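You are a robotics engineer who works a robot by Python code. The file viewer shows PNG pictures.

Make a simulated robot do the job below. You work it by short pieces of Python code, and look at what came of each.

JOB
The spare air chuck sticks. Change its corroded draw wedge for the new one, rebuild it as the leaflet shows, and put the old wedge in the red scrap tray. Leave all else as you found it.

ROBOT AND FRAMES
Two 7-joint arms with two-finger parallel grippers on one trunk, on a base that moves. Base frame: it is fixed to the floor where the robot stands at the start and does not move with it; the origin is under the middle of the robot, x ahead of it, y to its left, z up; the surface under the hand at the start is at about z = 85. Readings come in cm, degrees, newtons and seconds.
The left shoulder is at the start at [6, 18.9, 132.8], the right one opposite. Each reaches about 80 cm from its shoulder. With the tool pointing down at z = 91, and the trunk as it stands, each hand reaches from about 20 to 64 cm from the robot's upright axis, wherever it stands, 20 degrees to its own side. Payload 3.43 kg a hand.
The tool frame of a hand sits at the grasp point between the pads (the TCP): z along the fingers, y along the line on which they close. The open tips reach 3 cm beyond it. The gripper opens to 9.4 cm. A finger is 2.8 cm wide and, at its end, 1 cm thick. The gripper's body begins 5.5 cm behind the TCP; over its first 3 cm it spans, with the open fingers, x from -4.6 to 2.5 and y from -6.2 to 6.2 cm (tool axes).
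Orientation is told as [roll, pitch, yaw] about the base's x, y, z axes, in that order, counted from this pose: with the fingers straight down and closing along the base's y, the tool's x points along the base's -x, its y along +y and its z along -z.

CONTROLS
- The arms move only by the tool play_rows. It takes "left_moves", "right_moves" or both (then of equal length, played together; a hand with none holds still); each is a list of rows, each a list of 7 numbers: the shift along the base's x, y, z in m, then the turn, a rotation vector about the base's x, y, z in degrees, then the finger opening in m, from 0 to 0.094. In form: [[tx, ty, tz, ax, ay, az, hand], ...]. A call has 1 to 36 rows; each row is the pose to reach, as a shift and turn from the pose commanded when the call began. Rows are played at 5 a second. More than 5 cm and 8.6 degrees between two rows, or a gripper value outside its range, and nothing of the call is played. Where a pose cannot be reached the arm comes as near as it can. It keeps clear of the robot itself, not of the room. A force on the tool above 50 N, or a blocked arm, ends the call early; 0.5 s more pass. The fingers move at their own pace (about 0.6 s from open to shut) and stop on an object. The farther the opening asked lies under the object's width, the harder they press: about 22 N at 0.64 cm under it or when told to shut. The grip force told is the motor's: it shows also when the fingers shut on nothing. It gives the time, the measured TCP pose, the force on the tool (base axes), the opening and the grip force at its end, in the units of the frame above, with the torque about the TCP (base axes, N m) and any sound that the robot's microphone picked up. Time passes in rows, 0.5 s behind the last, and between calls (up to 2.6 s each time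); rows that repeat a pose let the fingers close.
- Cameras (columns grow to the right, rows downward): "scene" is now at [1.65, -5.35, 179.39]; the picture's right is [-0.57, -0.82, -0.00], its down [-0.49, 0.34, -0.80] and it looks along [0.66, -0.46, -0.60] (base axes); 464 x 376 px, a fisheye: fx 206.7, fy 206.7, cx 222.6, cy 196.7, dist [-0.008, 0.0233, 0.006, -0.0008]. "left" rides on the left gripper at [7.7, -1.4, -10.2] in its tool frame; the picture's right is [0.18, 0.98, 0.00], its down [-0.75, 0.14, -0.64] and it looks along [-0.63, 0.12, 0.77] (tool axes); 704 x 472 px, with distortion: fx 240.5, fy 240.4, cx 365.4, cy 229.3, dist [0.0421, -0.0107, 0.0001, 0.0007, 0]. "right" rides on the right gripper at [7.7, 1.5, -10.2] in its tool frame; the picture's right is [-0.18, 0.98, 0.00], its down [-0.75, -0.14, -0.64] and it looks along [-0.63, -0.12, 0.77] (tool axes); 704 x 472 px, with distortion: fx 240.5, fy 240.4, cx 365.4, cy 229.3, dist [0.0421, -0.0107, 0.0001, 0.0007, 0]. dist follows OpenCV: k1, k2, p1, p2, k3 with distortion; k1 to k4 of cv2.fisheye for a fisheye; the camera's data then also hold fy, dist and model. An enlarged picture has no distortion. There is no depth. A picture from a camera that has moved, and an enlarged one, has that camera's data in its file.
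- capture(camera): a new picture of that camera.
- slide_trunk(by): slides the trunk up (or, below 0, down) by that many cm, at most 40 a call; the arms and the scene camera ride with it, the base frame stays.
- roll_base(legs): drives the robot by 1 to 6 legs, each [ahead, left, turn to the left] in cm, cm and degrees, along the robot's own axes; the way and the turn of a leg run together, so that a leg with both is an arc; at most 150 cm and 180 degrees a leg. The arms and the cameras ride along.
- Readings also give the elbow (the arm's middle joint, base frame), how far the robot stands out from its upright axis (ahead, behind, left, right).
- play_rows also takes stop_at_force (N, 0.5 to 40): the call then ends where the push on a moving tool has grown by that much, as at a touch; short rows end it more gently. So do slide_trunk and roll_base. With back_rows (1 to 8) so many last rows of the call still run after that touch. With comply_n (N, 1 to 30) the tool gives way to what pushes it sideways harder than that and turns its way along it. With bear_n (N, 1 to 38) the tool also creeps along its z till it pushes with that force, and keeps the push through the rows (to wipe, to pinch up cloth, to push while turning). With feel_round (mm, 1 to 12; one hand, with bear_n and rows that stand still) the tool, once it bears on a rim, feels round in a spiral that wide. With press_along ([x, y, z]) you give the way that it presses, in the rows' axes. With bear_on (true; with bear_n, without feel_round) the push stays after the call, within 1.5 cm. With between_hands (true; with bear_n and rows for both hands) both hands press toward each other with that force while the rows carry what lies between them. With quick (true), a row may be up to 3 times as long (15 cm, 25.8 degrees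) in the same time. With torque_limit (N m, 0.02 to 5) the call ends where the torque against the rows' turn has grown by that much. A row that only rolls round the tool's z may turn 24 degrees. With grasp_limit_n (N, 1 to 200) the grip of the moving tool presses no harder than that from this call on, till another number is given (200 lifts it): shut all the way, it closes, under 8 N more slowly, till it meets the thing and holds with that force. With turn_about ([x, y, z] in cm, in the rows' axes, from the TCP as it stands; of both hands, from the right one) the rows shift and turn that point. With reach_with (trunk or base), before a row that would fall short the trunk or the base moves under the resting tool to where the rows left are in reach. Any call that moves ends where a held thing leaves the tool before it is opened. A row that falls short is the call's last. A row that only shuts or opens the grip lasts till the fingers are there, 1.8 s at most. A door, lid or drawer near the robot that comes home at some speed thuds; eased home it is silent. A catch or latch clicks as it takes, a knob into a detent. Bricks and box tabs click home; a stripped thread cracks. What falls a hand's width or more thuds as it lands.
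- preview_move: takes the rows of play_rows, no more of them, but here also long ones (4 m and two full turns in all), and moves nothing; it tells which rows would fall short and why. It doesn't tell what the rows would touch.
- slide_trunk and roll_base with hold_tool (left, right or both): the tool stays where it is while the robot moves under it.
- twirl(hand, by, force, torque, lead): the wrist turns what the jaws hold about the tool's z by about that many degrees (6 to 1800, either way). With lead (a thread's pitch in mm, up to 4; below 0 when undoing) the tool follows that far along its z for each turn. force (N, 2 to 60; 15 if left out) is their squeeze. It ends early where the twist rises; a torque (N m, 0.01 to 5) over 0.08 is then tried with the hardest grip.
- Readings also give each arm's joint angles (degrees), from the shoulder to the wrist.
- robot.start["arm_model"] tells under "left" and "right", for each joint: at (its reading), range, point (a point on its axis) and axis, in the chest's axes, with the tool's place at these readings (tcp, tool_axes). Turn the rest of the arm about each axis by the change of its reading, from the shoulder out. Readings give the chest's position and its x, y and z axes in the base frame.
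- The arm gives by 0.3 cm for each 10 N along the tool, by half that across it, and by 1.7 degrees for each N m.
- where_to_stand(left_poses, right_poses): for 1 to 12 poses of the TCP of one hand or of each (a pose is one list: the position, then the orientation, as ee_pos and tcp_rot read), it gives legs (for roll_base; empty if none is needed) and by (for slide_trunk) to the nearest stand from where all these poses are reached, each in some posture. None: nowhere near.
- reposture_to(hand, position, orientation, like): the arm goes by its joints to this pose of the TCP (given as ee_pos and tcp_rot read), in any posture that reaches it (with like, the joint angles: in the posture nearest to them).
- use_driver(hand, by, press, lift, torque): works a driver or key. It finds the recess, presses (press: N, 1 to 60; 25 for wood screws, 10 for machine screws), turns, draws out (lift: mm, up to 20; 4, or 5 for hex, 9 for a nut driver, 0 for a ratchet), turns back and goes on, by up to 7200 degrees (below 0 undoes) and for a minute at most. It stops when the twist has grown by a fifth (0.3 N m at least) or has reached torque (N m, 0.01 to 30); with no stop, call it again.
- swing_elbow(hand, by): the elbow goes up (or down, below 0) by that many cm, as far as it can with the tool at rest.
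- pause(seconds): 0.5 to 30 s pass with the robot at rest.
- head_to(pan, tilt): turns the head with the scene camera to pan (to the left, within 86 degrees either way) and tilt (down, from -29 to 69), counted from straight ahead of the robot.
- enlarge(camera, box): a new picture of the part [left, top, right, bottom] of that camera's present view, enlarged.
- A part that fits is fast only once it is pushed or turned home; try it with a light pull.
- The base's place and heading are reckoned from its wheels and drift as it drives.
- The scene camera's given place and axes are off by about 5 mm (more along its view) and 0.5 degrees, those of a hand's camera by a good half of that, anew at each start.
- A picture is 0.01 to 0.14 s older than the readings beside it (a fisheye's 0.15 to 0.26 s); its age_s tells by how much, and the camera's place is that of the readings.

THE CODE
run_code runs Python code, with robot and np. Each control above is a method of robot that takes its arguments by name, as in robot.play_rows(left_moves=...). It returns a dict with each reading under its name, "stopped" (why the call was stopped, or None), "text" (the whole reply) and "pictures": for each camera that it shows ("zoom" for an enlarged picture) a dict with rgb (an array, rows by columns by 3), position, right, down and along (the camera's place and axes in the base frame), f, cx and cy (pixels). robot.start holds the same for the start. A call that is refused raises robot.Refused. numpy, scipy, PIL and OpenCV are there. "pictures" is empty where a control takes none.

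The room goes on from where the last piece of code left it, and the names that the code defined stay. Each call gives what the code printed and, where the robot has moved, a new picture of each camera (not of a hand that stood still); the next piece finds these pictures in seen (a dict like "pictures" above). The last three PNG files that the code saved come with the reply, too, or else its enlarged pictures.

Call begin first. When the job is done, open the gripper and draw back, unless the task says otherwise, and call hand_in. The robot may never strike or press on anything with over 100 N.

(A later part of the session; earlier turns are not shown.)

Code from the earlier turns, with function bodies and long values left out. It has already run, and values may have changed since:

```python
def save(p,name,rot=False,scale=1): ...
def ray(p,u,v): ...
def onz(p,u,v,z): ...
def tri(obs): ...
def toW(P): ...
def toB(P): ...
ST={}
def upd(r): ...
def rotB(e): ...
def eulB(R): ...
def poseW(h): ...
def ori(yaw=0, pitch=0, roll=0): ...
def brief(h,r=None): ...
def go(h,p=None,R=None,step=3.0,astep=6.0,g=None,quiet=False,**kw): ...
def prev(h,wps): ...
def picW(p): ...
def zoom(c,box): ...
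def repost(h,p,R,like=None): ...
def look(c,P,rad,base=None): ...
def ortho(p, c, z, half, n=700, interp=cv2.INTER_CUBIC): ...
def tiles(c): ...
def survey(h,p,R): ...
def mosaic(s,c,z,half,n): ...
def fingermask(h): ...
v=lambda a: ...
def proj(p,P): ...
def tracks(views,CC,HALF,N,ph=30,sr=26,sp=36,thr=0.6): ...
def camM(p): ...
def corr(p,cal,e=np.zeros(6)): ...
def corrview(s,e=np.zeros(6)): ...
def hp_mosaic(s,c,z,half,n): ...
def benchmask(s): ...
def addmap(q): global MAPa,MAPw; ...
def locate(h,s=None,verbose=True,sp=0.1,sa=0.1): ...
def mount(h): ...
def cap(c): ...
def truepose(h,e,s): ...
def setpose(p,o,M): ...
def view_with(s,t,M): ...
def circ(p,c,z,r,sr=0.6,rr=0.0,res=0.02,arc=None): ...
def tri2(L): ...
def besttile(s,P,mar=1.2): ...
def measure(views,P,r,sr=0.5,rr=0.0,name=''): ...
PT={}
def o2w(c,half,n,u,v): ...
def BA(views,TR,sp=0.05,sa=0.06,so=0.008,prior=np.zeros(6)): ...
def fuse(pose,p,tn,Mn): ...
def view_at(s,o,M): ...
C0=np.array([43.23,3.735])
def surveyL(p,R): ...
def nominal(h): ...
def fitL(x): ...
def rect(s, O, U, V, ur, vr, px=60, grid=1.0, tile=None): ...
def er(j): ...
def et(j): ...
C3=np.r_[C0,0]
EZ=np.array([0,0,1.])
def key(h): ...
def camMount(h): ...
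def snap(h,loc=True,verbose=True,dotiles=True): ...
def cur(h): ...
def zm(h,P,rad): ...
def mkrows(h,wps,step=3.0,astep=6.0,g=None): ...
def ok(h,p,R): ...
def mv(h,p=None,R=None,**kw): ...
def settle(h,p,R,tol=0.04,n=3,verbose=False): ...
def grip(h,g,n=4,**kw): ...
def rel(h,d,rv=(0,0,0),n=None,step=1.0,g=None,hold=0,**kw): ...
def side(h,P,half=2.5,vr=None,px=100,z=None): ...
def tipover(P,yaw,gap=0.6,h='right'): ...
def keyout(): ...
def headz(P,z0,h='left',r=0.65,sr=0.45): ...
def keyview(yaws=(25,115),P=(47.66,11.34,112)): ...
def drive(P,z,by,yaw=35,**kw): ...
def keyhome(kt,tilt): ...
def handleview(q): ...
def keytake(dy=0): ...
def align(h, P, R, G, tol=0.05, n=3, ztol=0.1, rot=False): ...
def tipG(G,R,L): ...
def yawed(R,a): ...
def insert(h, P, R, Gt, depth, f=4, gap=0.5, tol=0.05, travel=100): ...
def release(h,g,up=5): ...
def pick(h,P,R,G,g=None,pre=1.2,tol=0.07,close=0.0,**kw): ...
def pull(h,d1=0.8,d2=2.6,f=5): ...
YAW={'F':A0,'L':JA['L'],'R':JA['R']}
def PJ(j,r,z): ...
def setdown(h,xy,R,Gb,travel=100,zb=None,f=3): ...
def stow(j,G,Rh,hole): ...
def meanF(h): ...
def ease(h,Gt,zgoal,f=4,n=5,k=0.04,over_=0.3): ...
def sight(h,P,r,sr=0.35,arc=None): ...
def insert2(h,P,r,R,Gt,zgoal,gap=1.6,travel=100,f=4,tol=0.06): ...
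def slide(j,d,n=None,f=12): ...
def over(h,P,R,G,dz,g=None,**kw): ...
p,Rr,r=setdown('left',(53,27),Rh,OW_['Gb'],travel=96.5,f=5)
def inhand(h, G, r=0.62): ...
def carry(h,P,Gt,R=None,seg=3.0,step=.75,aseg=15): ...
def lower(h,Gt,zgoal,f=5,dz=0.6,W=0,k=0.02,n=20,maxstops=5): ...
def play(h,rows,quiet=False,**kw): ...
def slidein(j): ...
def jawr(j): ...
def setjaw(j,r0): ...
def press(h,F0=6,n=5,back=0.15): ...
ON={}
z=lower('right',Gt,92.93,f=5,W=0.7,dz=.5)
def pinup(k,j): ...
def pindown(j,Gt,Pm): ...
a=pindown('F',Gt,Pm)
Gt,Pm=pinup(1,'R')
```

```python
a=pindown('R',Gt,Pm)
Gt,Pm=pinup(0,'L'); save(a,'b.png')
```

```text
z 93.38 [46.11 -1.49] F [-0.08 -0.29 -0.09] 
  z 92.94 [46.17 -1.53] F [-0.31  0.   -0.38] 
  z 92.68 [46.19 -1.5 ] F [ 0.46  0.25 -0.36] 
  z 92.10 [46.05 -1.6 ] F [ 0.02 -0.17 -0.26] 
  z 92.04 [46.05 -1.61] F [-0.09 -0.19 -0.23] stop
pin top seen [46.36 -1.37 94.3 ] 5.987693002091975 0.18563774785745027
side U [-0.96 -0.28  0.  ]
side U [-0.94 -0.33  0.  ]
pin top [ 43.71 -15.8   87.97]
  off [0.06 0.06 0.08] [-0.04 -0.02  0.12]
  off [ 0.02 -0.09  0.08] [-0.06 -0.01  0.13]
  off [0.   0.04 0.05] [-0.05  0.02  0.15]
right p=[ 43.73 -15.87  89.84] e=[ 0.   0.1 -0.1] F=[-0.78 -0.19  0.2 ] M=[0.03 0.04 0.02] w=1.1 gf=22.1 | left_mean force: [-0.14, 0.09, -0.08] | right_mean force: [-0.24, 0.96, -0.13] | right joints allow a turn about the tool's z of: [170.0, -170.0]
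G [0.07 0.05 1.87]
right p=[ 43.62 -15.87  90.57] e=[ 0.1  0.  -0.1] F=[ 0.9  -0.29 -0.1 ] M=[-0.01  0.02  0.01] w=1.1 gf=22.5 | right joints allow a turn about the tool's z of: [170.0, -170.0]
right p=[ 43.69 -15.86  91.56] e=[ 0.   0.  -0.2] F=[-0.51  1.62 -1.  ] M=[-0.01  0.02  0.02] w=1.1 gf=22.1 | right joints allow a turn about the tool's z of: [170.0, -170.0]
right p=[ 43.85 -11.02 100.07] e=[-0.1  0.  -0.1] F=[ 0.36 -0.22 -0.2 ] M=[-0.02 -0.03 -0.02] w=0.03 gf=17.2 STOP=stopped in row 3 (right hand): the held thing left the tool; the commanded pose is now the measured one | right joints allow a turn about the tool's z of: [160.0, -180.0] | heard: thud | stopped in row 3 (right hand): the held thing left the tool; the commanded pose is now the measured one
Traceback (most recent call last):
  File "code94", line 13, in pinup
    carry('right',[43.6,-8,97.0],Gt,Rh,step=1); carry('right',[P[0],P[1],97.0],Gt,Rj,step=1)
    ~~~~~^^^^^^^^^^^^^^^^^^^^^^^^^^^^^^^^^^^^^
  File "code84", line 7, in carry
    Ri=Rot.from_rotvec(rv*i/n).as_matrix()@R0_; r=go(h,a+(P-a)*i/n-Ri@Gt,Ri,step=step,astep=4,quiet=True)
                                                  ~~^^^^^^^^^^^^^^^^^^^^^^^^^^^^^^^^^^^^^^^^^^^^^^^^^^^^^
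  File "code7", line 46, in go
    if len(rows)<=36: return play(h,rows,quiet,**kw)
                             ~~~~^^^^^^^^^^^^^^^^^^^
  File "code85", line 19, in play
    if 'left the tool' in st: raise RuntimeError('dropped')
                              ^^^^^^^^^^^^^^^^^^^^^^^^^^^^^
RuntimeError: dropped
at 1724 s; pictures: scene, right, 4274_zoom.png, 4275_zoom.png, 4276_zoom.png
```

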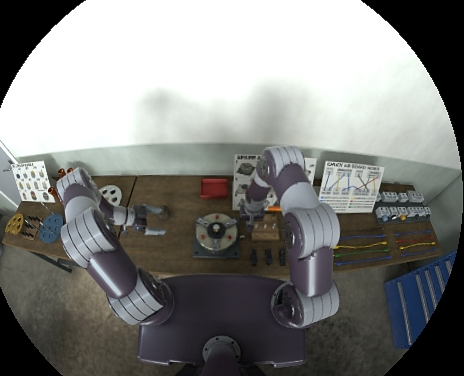

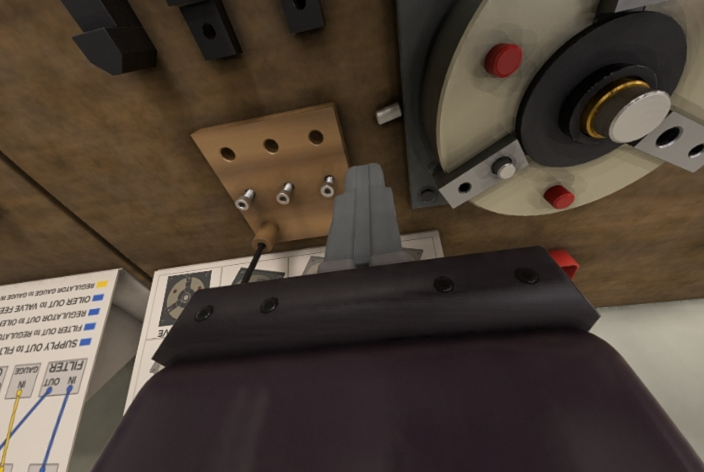

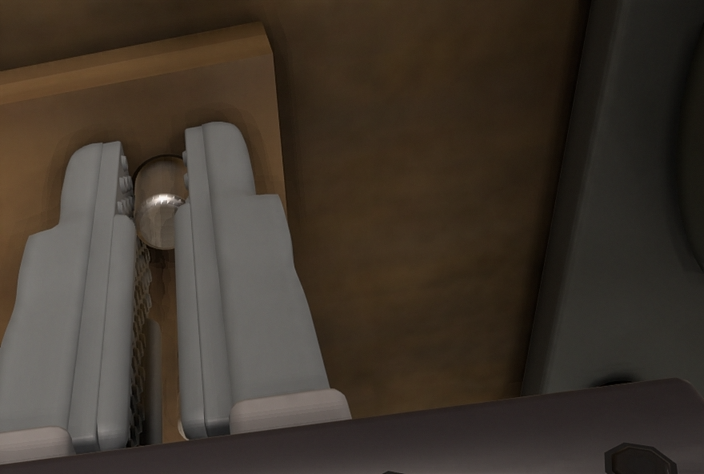

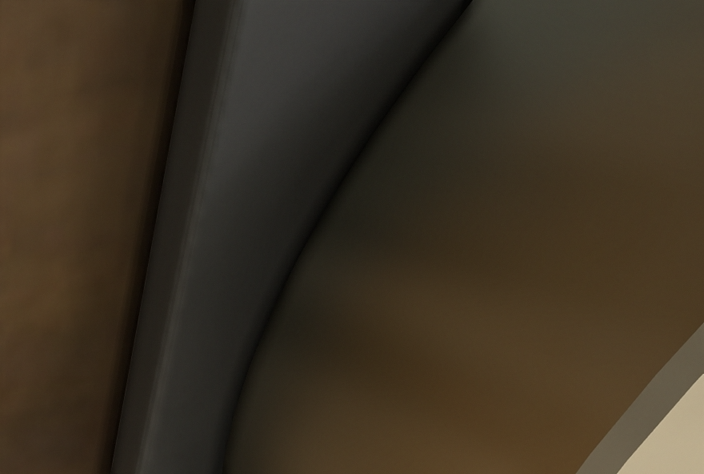

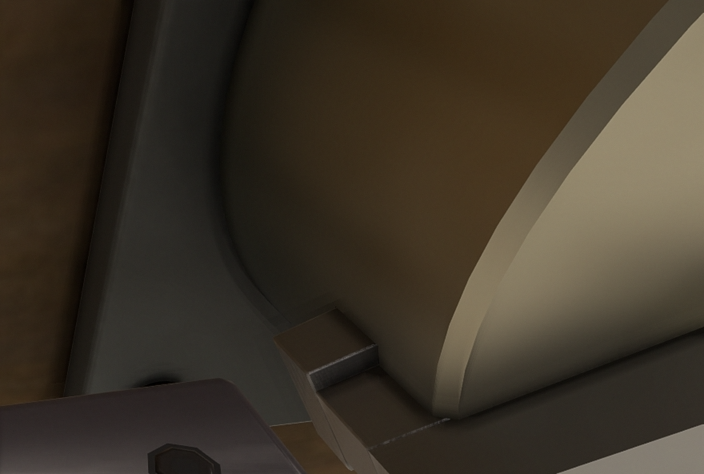

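```python
a0=zoom('right',[350,80,440,150])
grip('right',0.05,4); q=snap('right',verbose=False); P=onz(q['full'],388,113,85.58); print(P)
z1=zm('right',P,3)
save(a0,'a.png',True); save(rect(z1,[P[0],P[1],85.58],[0,-1,0],[1,0,0],(-3,3),(-3,3),120),'b.png')
```

```text
right p=[ 43.78 -11.    99.95] e=[-0.2  0.1 -0.1] F=[0.41 0.   0.4 ] M=[ 0.02  0.01 -0.03] w=5.03 gf=0.1 | left_mean force: [0.1, 0.01, 0.02] | right_mean force: [-0.11, -0.09, -0.06] | right joints allow a turn about the tool's z of: [160.0, -180.0]
[43.09 -8.75 85.58]
at 1726 s; pictures: scene, right, a.png, b.png
```

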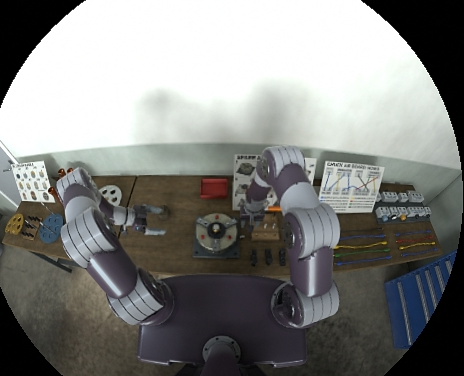

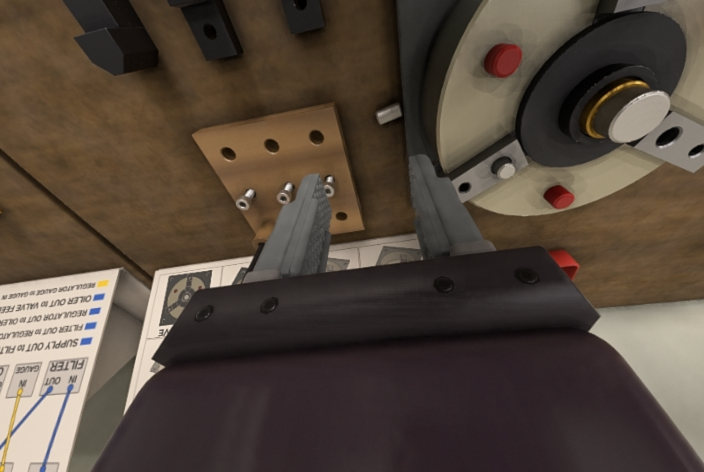

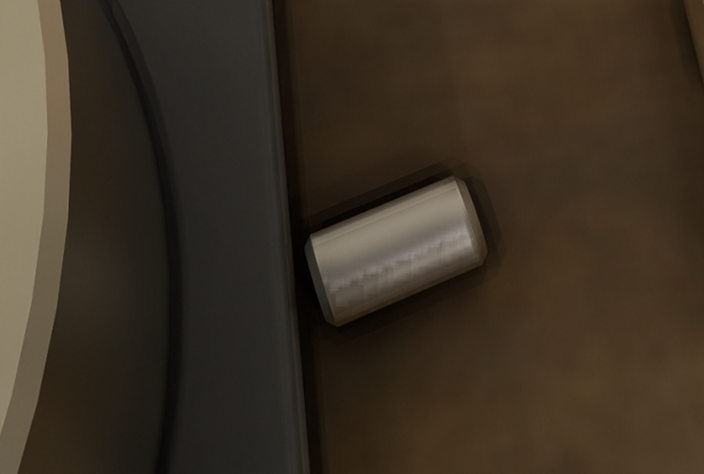

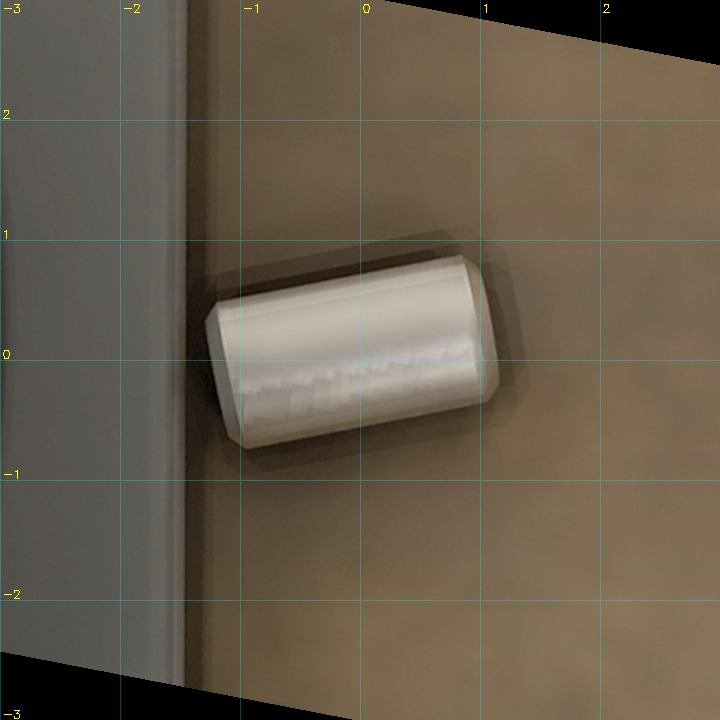

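```python
PD=np.array([43.16,-8.68,85.58]); UD=np.array([-0.18,0.984,0]); UD/=np.linalg.norm(UD); yawD=np.degrees(np.arctan2(UD[1],UD[0])); print(yawD)
rel('right',[-4,-6,10],step=3,quiet=True,g=0.094); mv('right',[33,-36,112],ori(0),quiet=True)
mv('left',[40,25,110],ori(0),astep=8,quiet=True); print(ST['left_joint angles'])
def chain(h,wps):
    rows=mkrows(h,wps,step=60,astep=60)
    print(len(rows),robot.preview_move(**{h+'_moves':[[float(x) for x in q] for q in rows]})['text'])
base=[([43,-9,104],ori(50)),([43,-10,104],ori(yawD)),([43,-10,88.1],ori(yawD)),([43,-10,102],ori(yawD)),([46,8,104],ori(yawD))]
for psi in(-90,-70,-55):
    y=psi+180
    chain('left',base+[([46,9,104],ori(y,30)),([46,10,102],ori(y,60)),([46,11,100],ori(y,90)),([46,11,95],ori(y,90))])
    chain('left',base+[([46,9,104],ori(150)),([46,9,104],ori(150,30)),([46,10,104],ori(150,60)),([46,10,104],ori(y,75)),([46,11,100],ori(y,90)),([46,11,95],ori(y,90))])
```

```text
100.3663226034505
[9.8, 48.4, -9.2, 127.4, 0.7, 13.4, -10.9]
9 left hand would fall short: row 7, 8, 9 (row 7: joint 6 at its end (1 is at the shoulder); short by 0.7 cm and 8.0 degrees; another posture of the arm reaches the last pose; with reach_with the robot looks for a place from which the rows are in reach)
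12 left hand would fall short: row 9, 10, 11, 12 (row 9: joint 3, 6 at its end (1 is at the shoulder); short by 0.2 cm and 20.0 degrees; another posture of the arm reaches the last pose; with reach_with the robot looks for a place from which the rows are in reach)
9 left hand would fall short: row 7, 8, 9 (row 7: joint 6 at its end (1 is at the shoulder); short by 0.3 cm and 5.0 degrees; another posture of the arm reaches the last pose; with reach_with the robot looks for a place from which the rows are in reach)
11 left hand would fall short: row 9, 10, 11 (row 9: joint 3, 6 at its end (1 is at the shoulder); short by 0.2 cm and 40.0 degrees; another posture of the arm reaches the last pose; with reach_with the robot looks for a place from which the rows are in reach)
9 left hand would fall short: row 8, 9 (row 8: joint 3, 6 at its end (1 is at the shoulder); short by 2.2 cm and 35.0 degrees; another posture of the arm reaches the last pose; with reach_with the robot looks for a place from which the rows are in reach)
11 left hand would fall short: row 9, 10, 11 (row 9: joint 3, 6 at its end (1 is at the shoulder); short by 0.2 cm and 31.0 degrees; another posture of the arm reaches the last pose; with reach_with the robot looks for a place from which the rows are in reach)
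at 1732 s; pictures: scene, right, left
```

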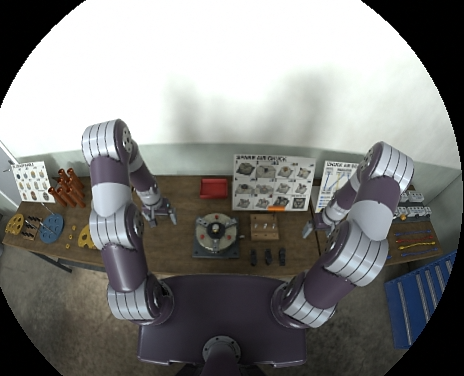

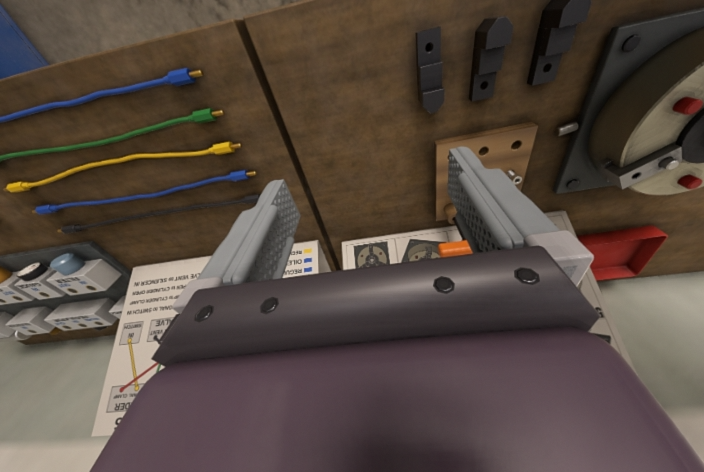

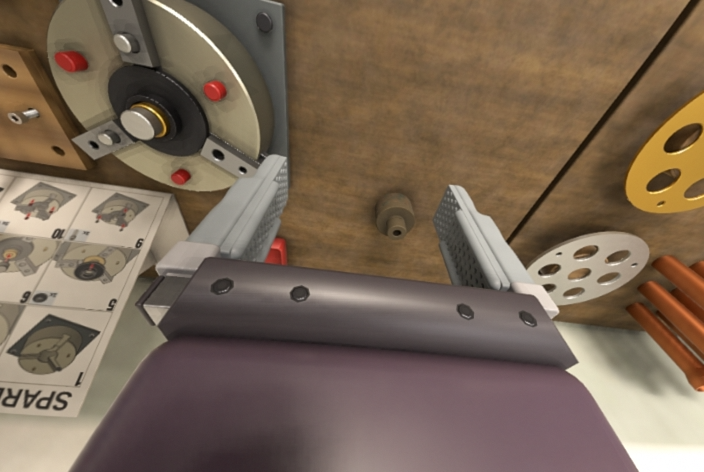

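```python
GD=np.array([-1.45,0,2.5]); HO=np.array([43,-0.5,98.0])
RRh=ori(90,-45); RLh=ori(-90,-45); print(-RRh[:,0],RLh[:,2])
GLh=np.array([0,0,3.0+0.12])   # pin centre in the left tool
pR=HO-RRh@GD; pL=HO-RLh@GLh
wR=[([40,-15,104],ori(50)),([43.4,-10,102],ori(yawD)),(PD-ori(yawD)@GD,ori(yawD)),([43.4,-9,100],ori(yawD)),([43,-2,101],ori(90)),(pR,RRh),(pR,RRh),(pR,RRh),(pR,RRh)]
wL=[(None,None)]*4+[([43,20,110],ori(-50)),([43,14,108],ori(-90,-20)),(pL-RLh[:,2]*5,RLh),(pL-RLh[:,2]*2,RLh),(pL,RLh)]
rr=mkrows('right',wR,60,61,g=0.011); rl=mkrows('left',wL,60,61,g=0.026); print(len(rr),len(rl))
print(robot.preview_move(right_moves=[[float(x) for x in q] for q in rr],left_moves=[[float(x) for x in q] for q in rl])['text'])
```

```text
[0.   0.71 0.71] [ 0.   -0.71 -0.71]
9 9
every row is in reach
at 1732 s; pictures: scene
```

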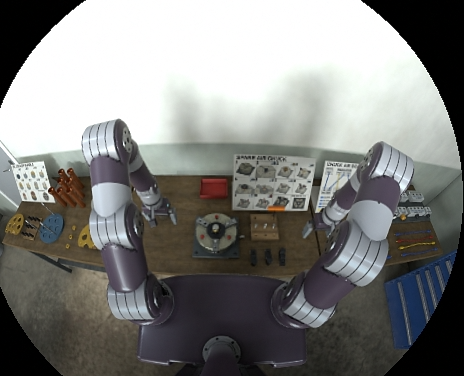

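```python
RD=ori(yawD)
mv('right',[40,-15,106],ori(50),quiet=True,astep=8,g=0.026)
over('right',PD,RD,GD,12,step=3,astep=8); over('right',PD,RD,GD,4.5)
q=snap('right'); z1=zm('right',PD,2.5)
a=rect(z1,PD,-np.cross(UD,EZ),UD,(-2,2),(-2,2),130,.5)
mv('right',PD-RD@GD+[0,0,1.5],RD,step=.7,stop_at_force=3,quiet=True)
q=align('right',PD+[0,0,1.5],RD,GD,tol=.08,ztol=.1,rot=True)
b=rect(zm('right',PD,2.5),PD,-np.cross(UD,EZ),UD,(-2,2),(-2,2),130,.5)
save(np.hstack([a,b]),'a.png'); save(zoom('scene',[215,215,265,260]),'b.png')
```

```text
locate n 7 e [0.03 0.03 0.02 0.02 0.02 0.02] sd [0.02 0.02 0.03 0.06 0.05 0.04] res 0.007
right true [ 43.51 -10.18  92.61] [  0.16  -0.17 100.09] read [ 43.42 -10.16  92.59]
locate: few 2
  off [ 0.17 -0.07  0.03] [-0.18 -0.3  -0.21]
  off [-0.04 -0.03  0.  ] [-0.19 -0.27 -0.23]
at 1740 s; pictures: scene, right, a.png, b.png
```

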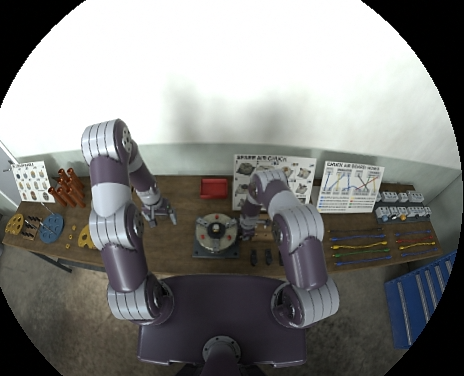

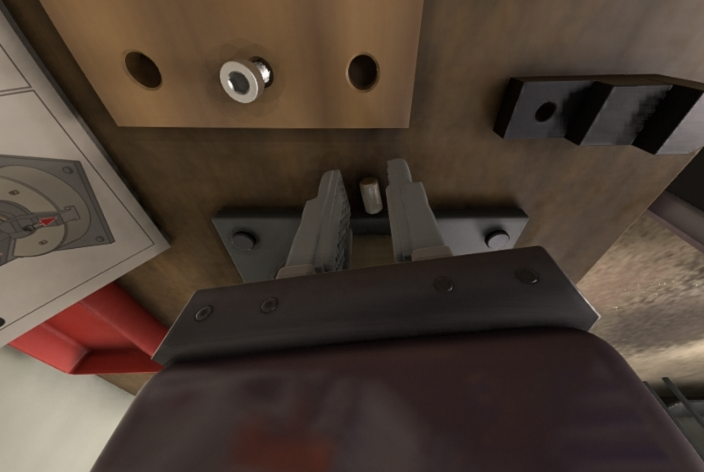

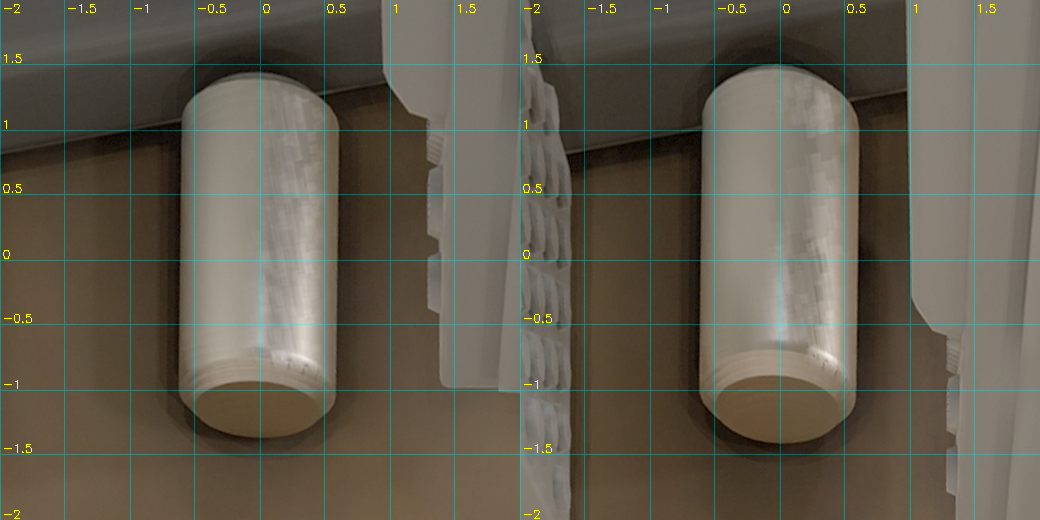

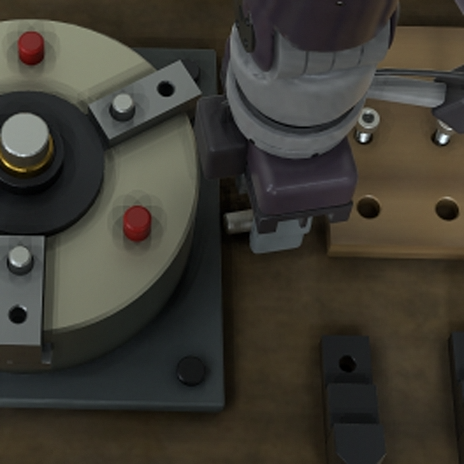

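```python
rel('right',[0,0,-1.1],step=.3,stop_at_force=3,quiet=True)
r=rel('right',[0,0,-.8],step=.12,stop_at_force=2.5,quiet=True); print(cur('right')[0],meanF('right'),r.get('stopped'))
rel('right',[0,0,.07],quiet=True); print(cur('right')[0],meanF('right'))
q=snap('right',verbose=False); p,R=q['tcp']; print(R.T@(PD-p))
grip('right',0.0,5)
q=snap('right',verbose=False); p,Rh=q['tcp']; Gd=Rh.T@(PD-p); Ud=Rh.T@UD; print(Gd,Ud)
rel('right',[0,0,2.5],step=.4,stop_at_force=4)
q=snap('right',verbose=False); p,R=q['tcp']
save(rect(zm('right',p+R@Gd,2.5),p+R@Gd,R[:,1],-R[:,0],(-2,2),(-2,2),130,.5),'a.png'); save(zoom('scene',[225,222,260,252]),'b.png')
```

```text
[ 43.49 -10.07  88.  ] [-0.13  0.04 -0.24] stopped in row 7 (right hand): the force on the tool changed by as much as was asked; the commanded pose now lies on the row's line, as far along as the tool got
[ 43.32 -10.06  88.15] [0.13 0.15 0.12]
locate: few 2
[-1.47 -0.05  2.58]
right p=[ 43.34 -10.1   88.12] e=[  0.2  -0.2 100.6] F=[-0.34  0.12  0.4 ] M=[ 0.01 -0.01 -0.03] w=1.06 gf=21.8 | left_mean force: [0.15, -0.19, 0.12] | right_mean force: [-0.35, -0.24, 0.0] | right joints allow a turn about the tool's z of: [260.0, -80.0]
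locate: few 2
[-1.53 -0.07  2.59] [-1. -0.  0.]
right p=[ 43.54 -10.13  90.43] e=[  0.2  -0.2 100.6] F=[-0.17  1.5  -0.5 ] M=[ 0.01  0.05 -0.02] w=1.06 gf=21.8 | right joints allow a turn about the tool's z of: [260.0, -80.0]
locate: few 3
at 1748 s; pictures: scene, right, a.png, b.png
```

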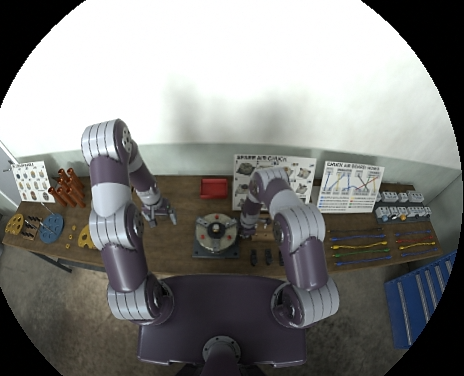

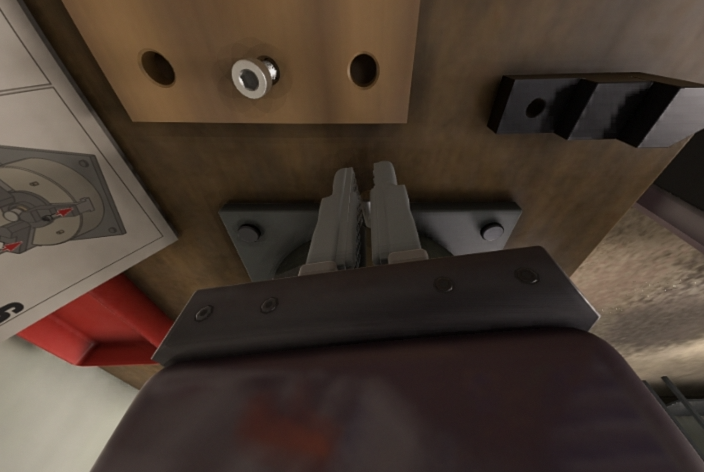

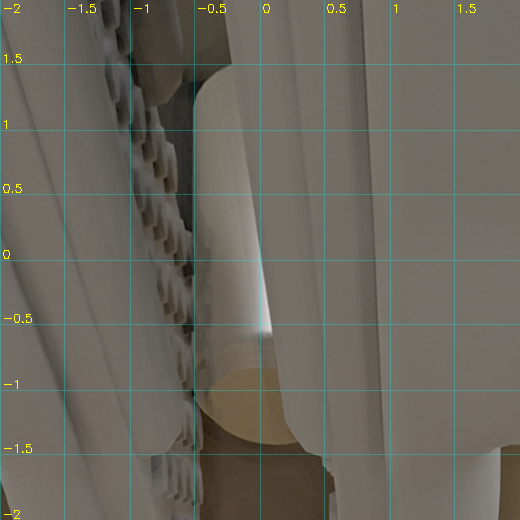

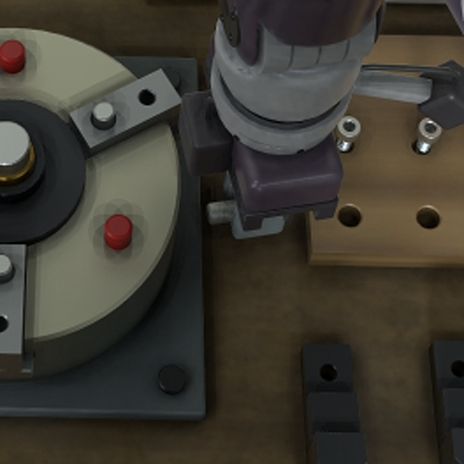

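```python
Gd=np.array([-1.5,0,2.56])
carry('right',[43.0,-7.6,88.1],Gd,Rh); carry('right',[43.0,-7.6,95.5],Gd,Rh)
carry('right',[43,-2.5,97.0],Gd,Rh); carry('right',HO,Gd,RRh)
qr=snap('right'); p,R=qr['tcp']; Hc=p+R@Gd; Ua=-R[:,0]; print(Hc,Ua)
mv('left',[43,20,110],ori(-50),astep=8,quiet=True,g=0.026); mv('left',[43,14,108],ori(-90,-20),quiet=True)
mv('left',Hc-RLh@GLh-RLh[:,2]*3,RLh,step=1.5,quiet=True); print(ST['left_joint angles'],ST['right_joint angles'])
ql=snap('left'); qr=snap('right'); p,R=qr['tcp']; Hc=p+R@Gd; print(Hc)
pl,Rl=ql['tcp']; print('pin centre in left tool',Rl.T@(Hc-pl),'axis',Rl.T@Ua)
E=Hc+Ua*1.15
save(np.hstack([rect(zm('left',E,2.5),E,Rl[:,1],-Rl[:,0],(-2,2),(-2,2),130,.5),rect(zm('right',Hc,2.5),Hc,R[:,1],-R[:,0],(-2,2),(-2,2),130,.5)]),'a.png')
save(zoom('scene',[198,210,238,245]),'b.png',scale=1.5)
```

```text
locate n 77 e [ 0.27  0.13 -0.11  0.29  0.13  0.14] sd [0.02 0.01 0.02 0.02 0.02 0.01] res 0.031
right true [43.23 -3.31 98.56] [  0.31 -45.4   89.54] read [42.96 -3.42 98.67]
[43.24 -0.44 97.83] [0.01 0.7  0.71]
[-1.3, 65.6, 7.0, 101.1, 84.8, 44.9, -170.9] [-1.2, 48.9, 55.7, 60.6, 77.2, 46.5, -159.5]
locate: few 5
left true [ 43.41   3.89 102.26] [ -0.44 -44.79 -89.57] read [ 43.4    4.   102.25]
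locate n 74 e [ 0.19  0.08 -0.06  0.27  0.12  0.04] sd [0.02 0.01 0.02 0.02 0.02 0.01] res 0.029
right true [43.18 -3.4  98.59] [  0.34 -45.38  89.52] read [42.97 -3.46 98.65]
[43.19 -0.53 97.86]
pin centre in left tool [-0.03 -0.2   6.23] axis [-0.  0. -1.]
at 1766 s; pictures: scene, right, left, a.png, b.png
```

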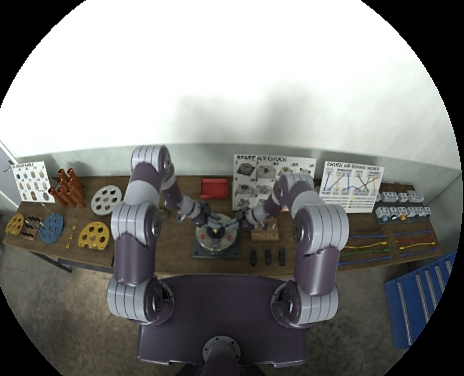

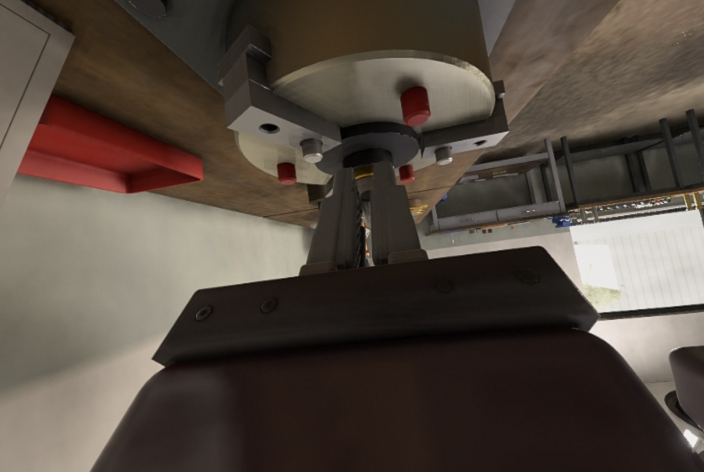

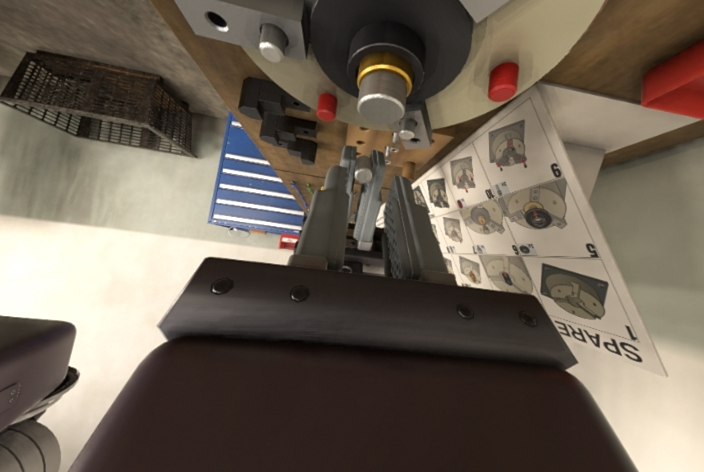

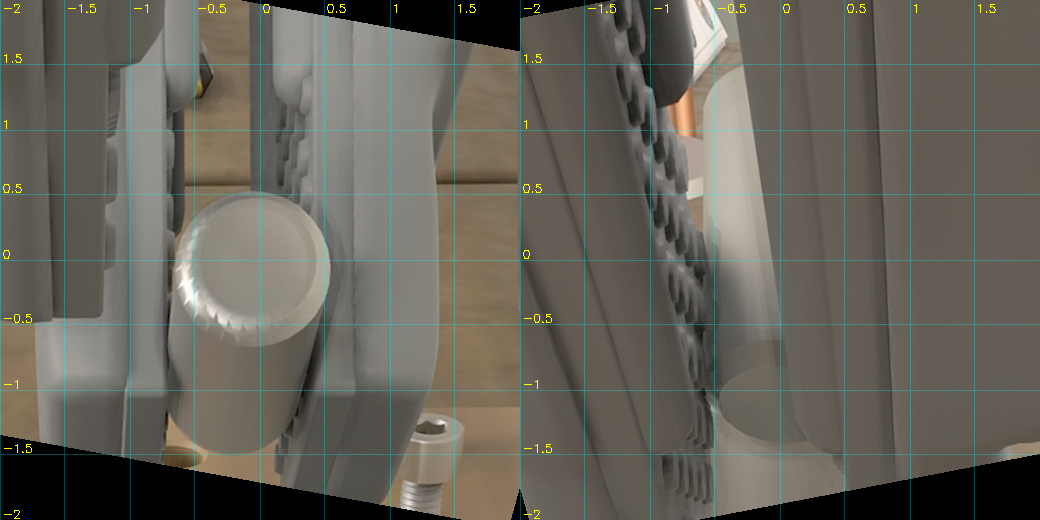

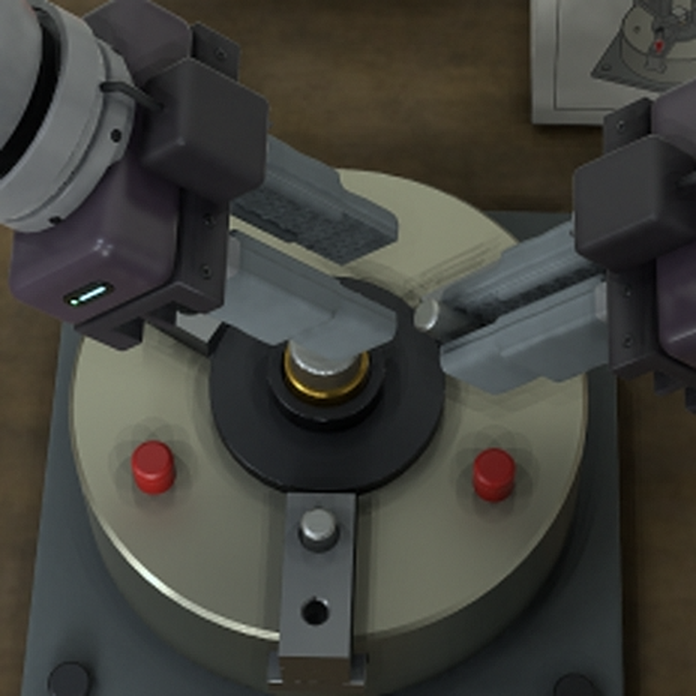

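```python
def toolpic(h,Pt,rad):
    # zoom picture with its pose in a flipped tool frame (x,z negated so that +z looks back at the hand)
    t,M=camMount(h); S=np.array([-1,1,-1]); f=setpose(dict(cap(h)),t*S,M*S[:,None])
    return setpose(look(h,np.array(Pt)*S,rad,f),f['position'],camM(f))
def endface(h,zt):
    z=toolpic(h,[0,0,zt],2.0); c=circ(z,[0,0],-zt,.49,.45); return c[0]*[-1,1,-1],z
Rl=cur('left')[1]
rel('left',Rl@np.array([0,-0.25,2.0]),step=.5,stop_at_force=3,quiet=True)
pl,Rl=cur('left'); zt=(Rl.T@(Hc-pl))[2]-1.15; e,z=endface('left',zt); print(e)
rel('left',Rl@np.array([e[0]*.5,e[1],zt-2.0]),step=.25,stop_at_force=2.5)
pl,Rl=cur('left'); zt=(Rl.T@(Hc-pl))[2]-1.15; e,z=endface('left',zt); print(e,meanF('left'))
save(z,'a.png',True); save(zoom('scene',[208,216,233,238]),'b.png',scale=1.5)
```

```text
[-0.07  0.16  3.  ]
left p=[ 43.04   1.68 100.13] e=[ -0.4 -44.7 -89.5] F=[ 0.63 -0.05  0.  ] M=[-0.01 -0.   -0.01] w=2.58 gf=0.0 | left joints allow a turn about the tool's z of: [0.0, -340.0]
[-0.1  -0.05  2.09] [-0.38 -0.38  0.01]
at 1769 s; pictures: scene, left, a.png, b.png
```

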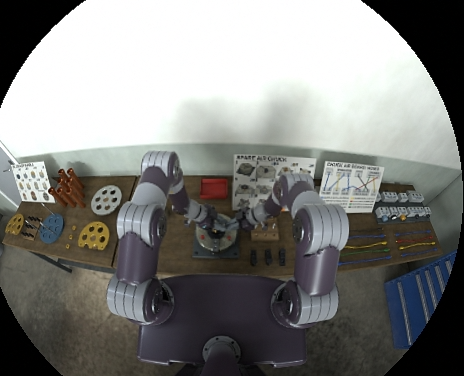

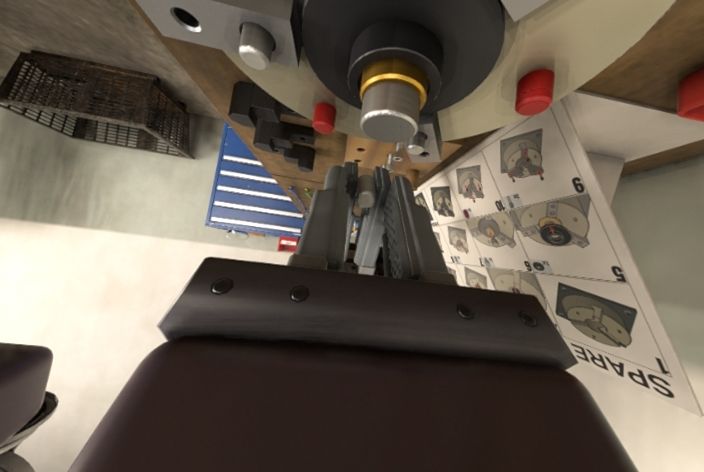

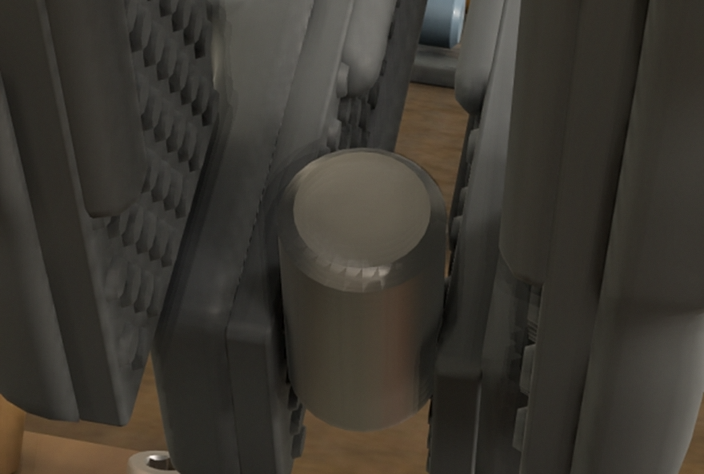

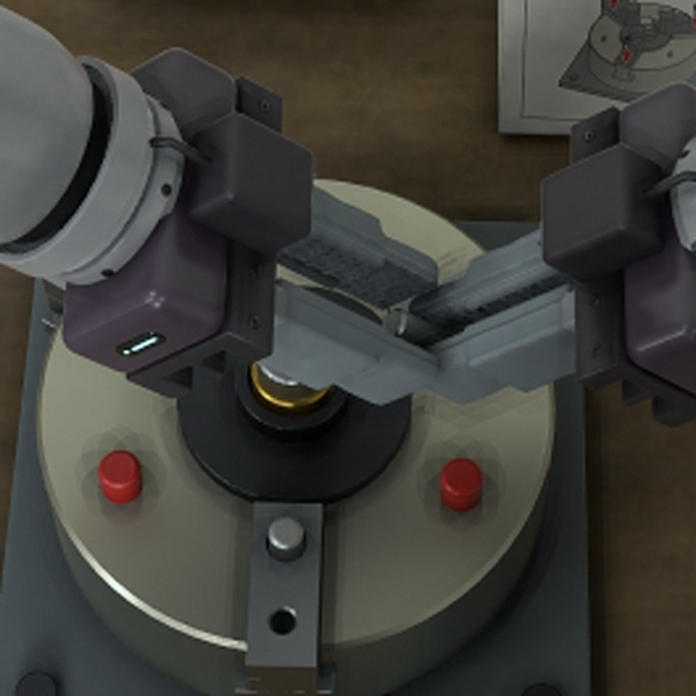

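```python
rel('left',Rl@np.array([0,-0.03,0.2]),step=.1,stop_at_force=2.5)
pl,Rl=cur('left'); zt=(Rl.T@(Hc-pl))[2]-1.15; e,z=endface('left',zt); print(e)
grip('left',0.0,5); print(meanF('left'),meanF('right'),ST['left_grip_width'],ST['right_grip_width'])
assert 0.95<ST['left_grip_width']<1.25
grip('right',0.028,4)
rel('left',-Rl[:,2]*2.0,step=.4,stop_at_force=4)
Rr=cur('right')[1]; rel('right',-Rr[:,2]*6,step=1.5,quiet=True)
e2,z=endface('left',zt); print(e2)
save(z,'a.png',True); save(zoom('scene',[203,212,233,238]),'b.png',scale=1.5)
```

```text
left p=[43.02  1.56 99.88] e=[ -0.3 -44.6 -89.5] F=[0.65 0.27 0.  ] M=[0.03 0.01 0.04] w=2.58 gf=0.1 | left joints allow a turn about the tool's z of: [0.0, -340.0]
[-0.07 -0.02  1.83]
left p=[ 43.02   1.55 100.02] e=[ -0.4 -44.7 -89.5] F=[ 0.44 -0.1   0.6 ] M=[-0.01 -0.02 -0.03] w=1.83 gf=21.8 | left_mean force: [0.18, 0.75, -0.13] | right_mean force: [-0.13, -0.65, -0.28] | left joints allow a turn about the tool's z of: [0.0, -340.0]
[-0.37  0.71  0.04] [ 0.37 -0.9  -0.23] 1.83 1.03
Traceback (most recent call last):
  File "code104", line 5, in <module>
    assert 0.95<ST['left_grip_width']<1.25
           ^^^^^^^^^^^^^^^^^^^^^^^^^^^^^^^
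AssertionError
at 1777 s; pictures: scene, left, 4452_zoom.png
```

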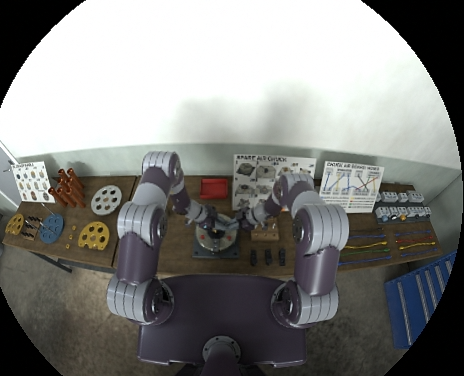

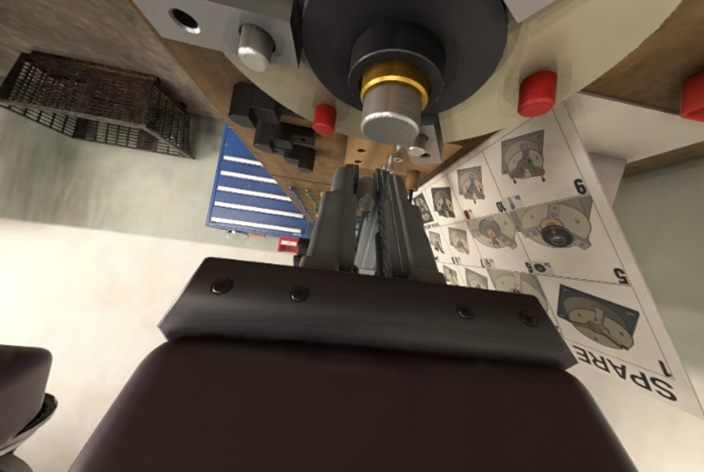

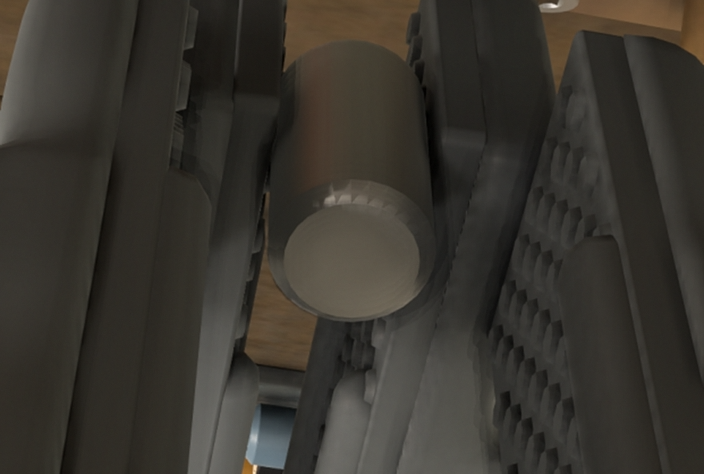

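```python
grip('left',0.026,3,quiet=True)
rel('left',-Rl[:,2]*0.22,step=.11,quiet=True,hold=1)
pl,Rl=cur('left'); zt=(Rl.T@(Hc-pl))[2]-1.15; e,z=endface('left',zt); print(e)
grip('left',0.0,5); print(meanF('left'),meanF('right'),ST['left_grip_width'],ST['right_grip_width'])
e,z=endface('left',zt); print(e)
save(z,'a.png',True); save(zoom('scene',[208,216,233,238]),'b.png',scale=1.5)
```

```text
[-0.12 -0.01  2.07]
left p=[ 43.03   1.65 100.12] e=[ -0.5 -45.2 -89.4] F=[ 0.07  0.12 -0.6 ] M=[0.05 0.01 0.04] w=1.09 gf=22.0 | left_mean force: [0.01, 0.01, -0.02] | right_mean force: [0.19, 0.34, -0.25] | left joints allow a turn about the tool's z of: [0.0, -340.0]
[-0.07  0.11  0.02] [0.18 0.07 0.  ] 1.09 1.09
[0.07 0.13 2.07]
at 1784 s; pictures: scene, left, a.png, b.png
```

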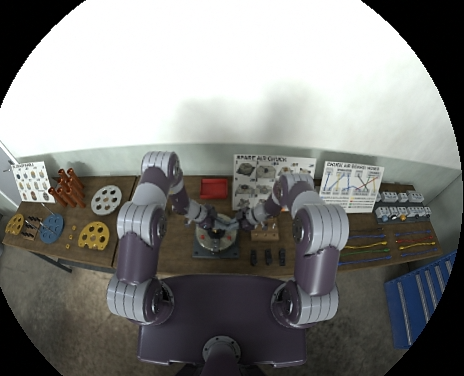

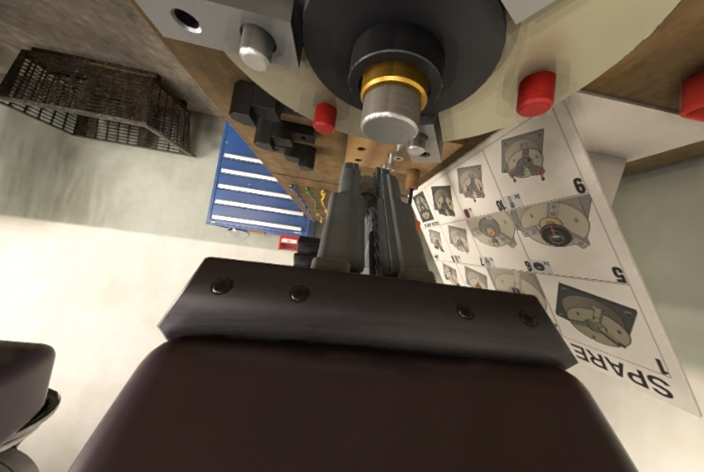

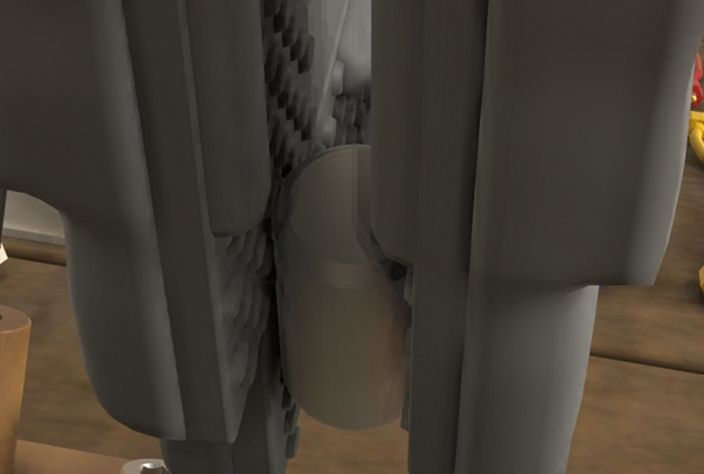

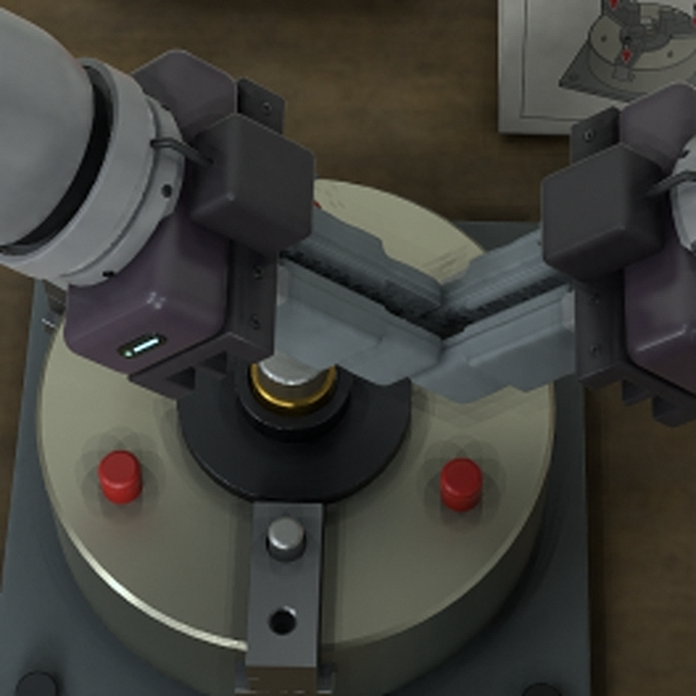

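```python
grip('right',0.028,4)
rel('left',-Rl[:,2]*1.5,step=.4,stop_at_force=4)
Rr=cur('right')[1]; rel('right',-Rr[:,2]*6,step=1.5,quiet=True)
mv('right',[41,-16,105],ori(70,-48),g=0.094,quiet=True)
Gt=np.array([-0.1,0,2.07+2.3]); P=PT['phL'].copy(); P[2]=93.27; Rj=ori(-30)
carry('left',[44.5,4,97.5],Gt,ori(-80,-25)); carry('left',[P[0],P[1],96.8],Gt,Rj); carry('left',[P[0],P[1],95.2],Gt,Rj)
q,Pm=sight('left',P,.63); print('hole',Pm,P)
q=align('left',np.r_[Pm[:2],93.85],Rj,Gt,tol=.05,ztol=.15,n=4)
snap('right',verbose=False)
save(np.hstack([side('left',Pm,2,(92,97),110),side('right',Pm,2,(92,97),110)]),'a.png')
```

```text
right p=[42.96 -3.47 98.66] e=[  0.2 -45.1  89.6] F=[-0.22 -0.36 -0.7 ] M=[0.01 0.   0.02] w=2.75 gf=0.1 | left_mean force: [-0.18, -0.11, -0.01] | right_mean force: [-0.06, -0.28, 0.11] | right joints allow a turn about the tool's z of: [340.0, -30.0]
left p=[ 42.87   2.83 101.18] e=[ -0.5 -45.2 -89.4] F=[-0.44  0.51  0.2 ] M=[-0.03 -0.01 -0.03] w=1.09 gf=22.2 | left joints allow a turn about the tool's z of: [0.0, -340.0]
hole [46.25  8.89 93.27] [46.31  8.9  93.27]
  off [-0.2   0.1  -1.37] [-0.12 -0.19 -0.26]
  off [ 0.11 -0.01  0.04] [-0.12 -0.19 -0.25]
  off [-0.08  0.03  0.01] [-0.13 -0.25 -0.26]
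  off [-0.    0.01  0.01] [-0.12 -0.16 -0.26]
side U [-0.32 -0.95  0.  ]
side U [ 0.96 -0.28  0.  ]
at 1801 s; pictures: scene, right, left, a.png
```

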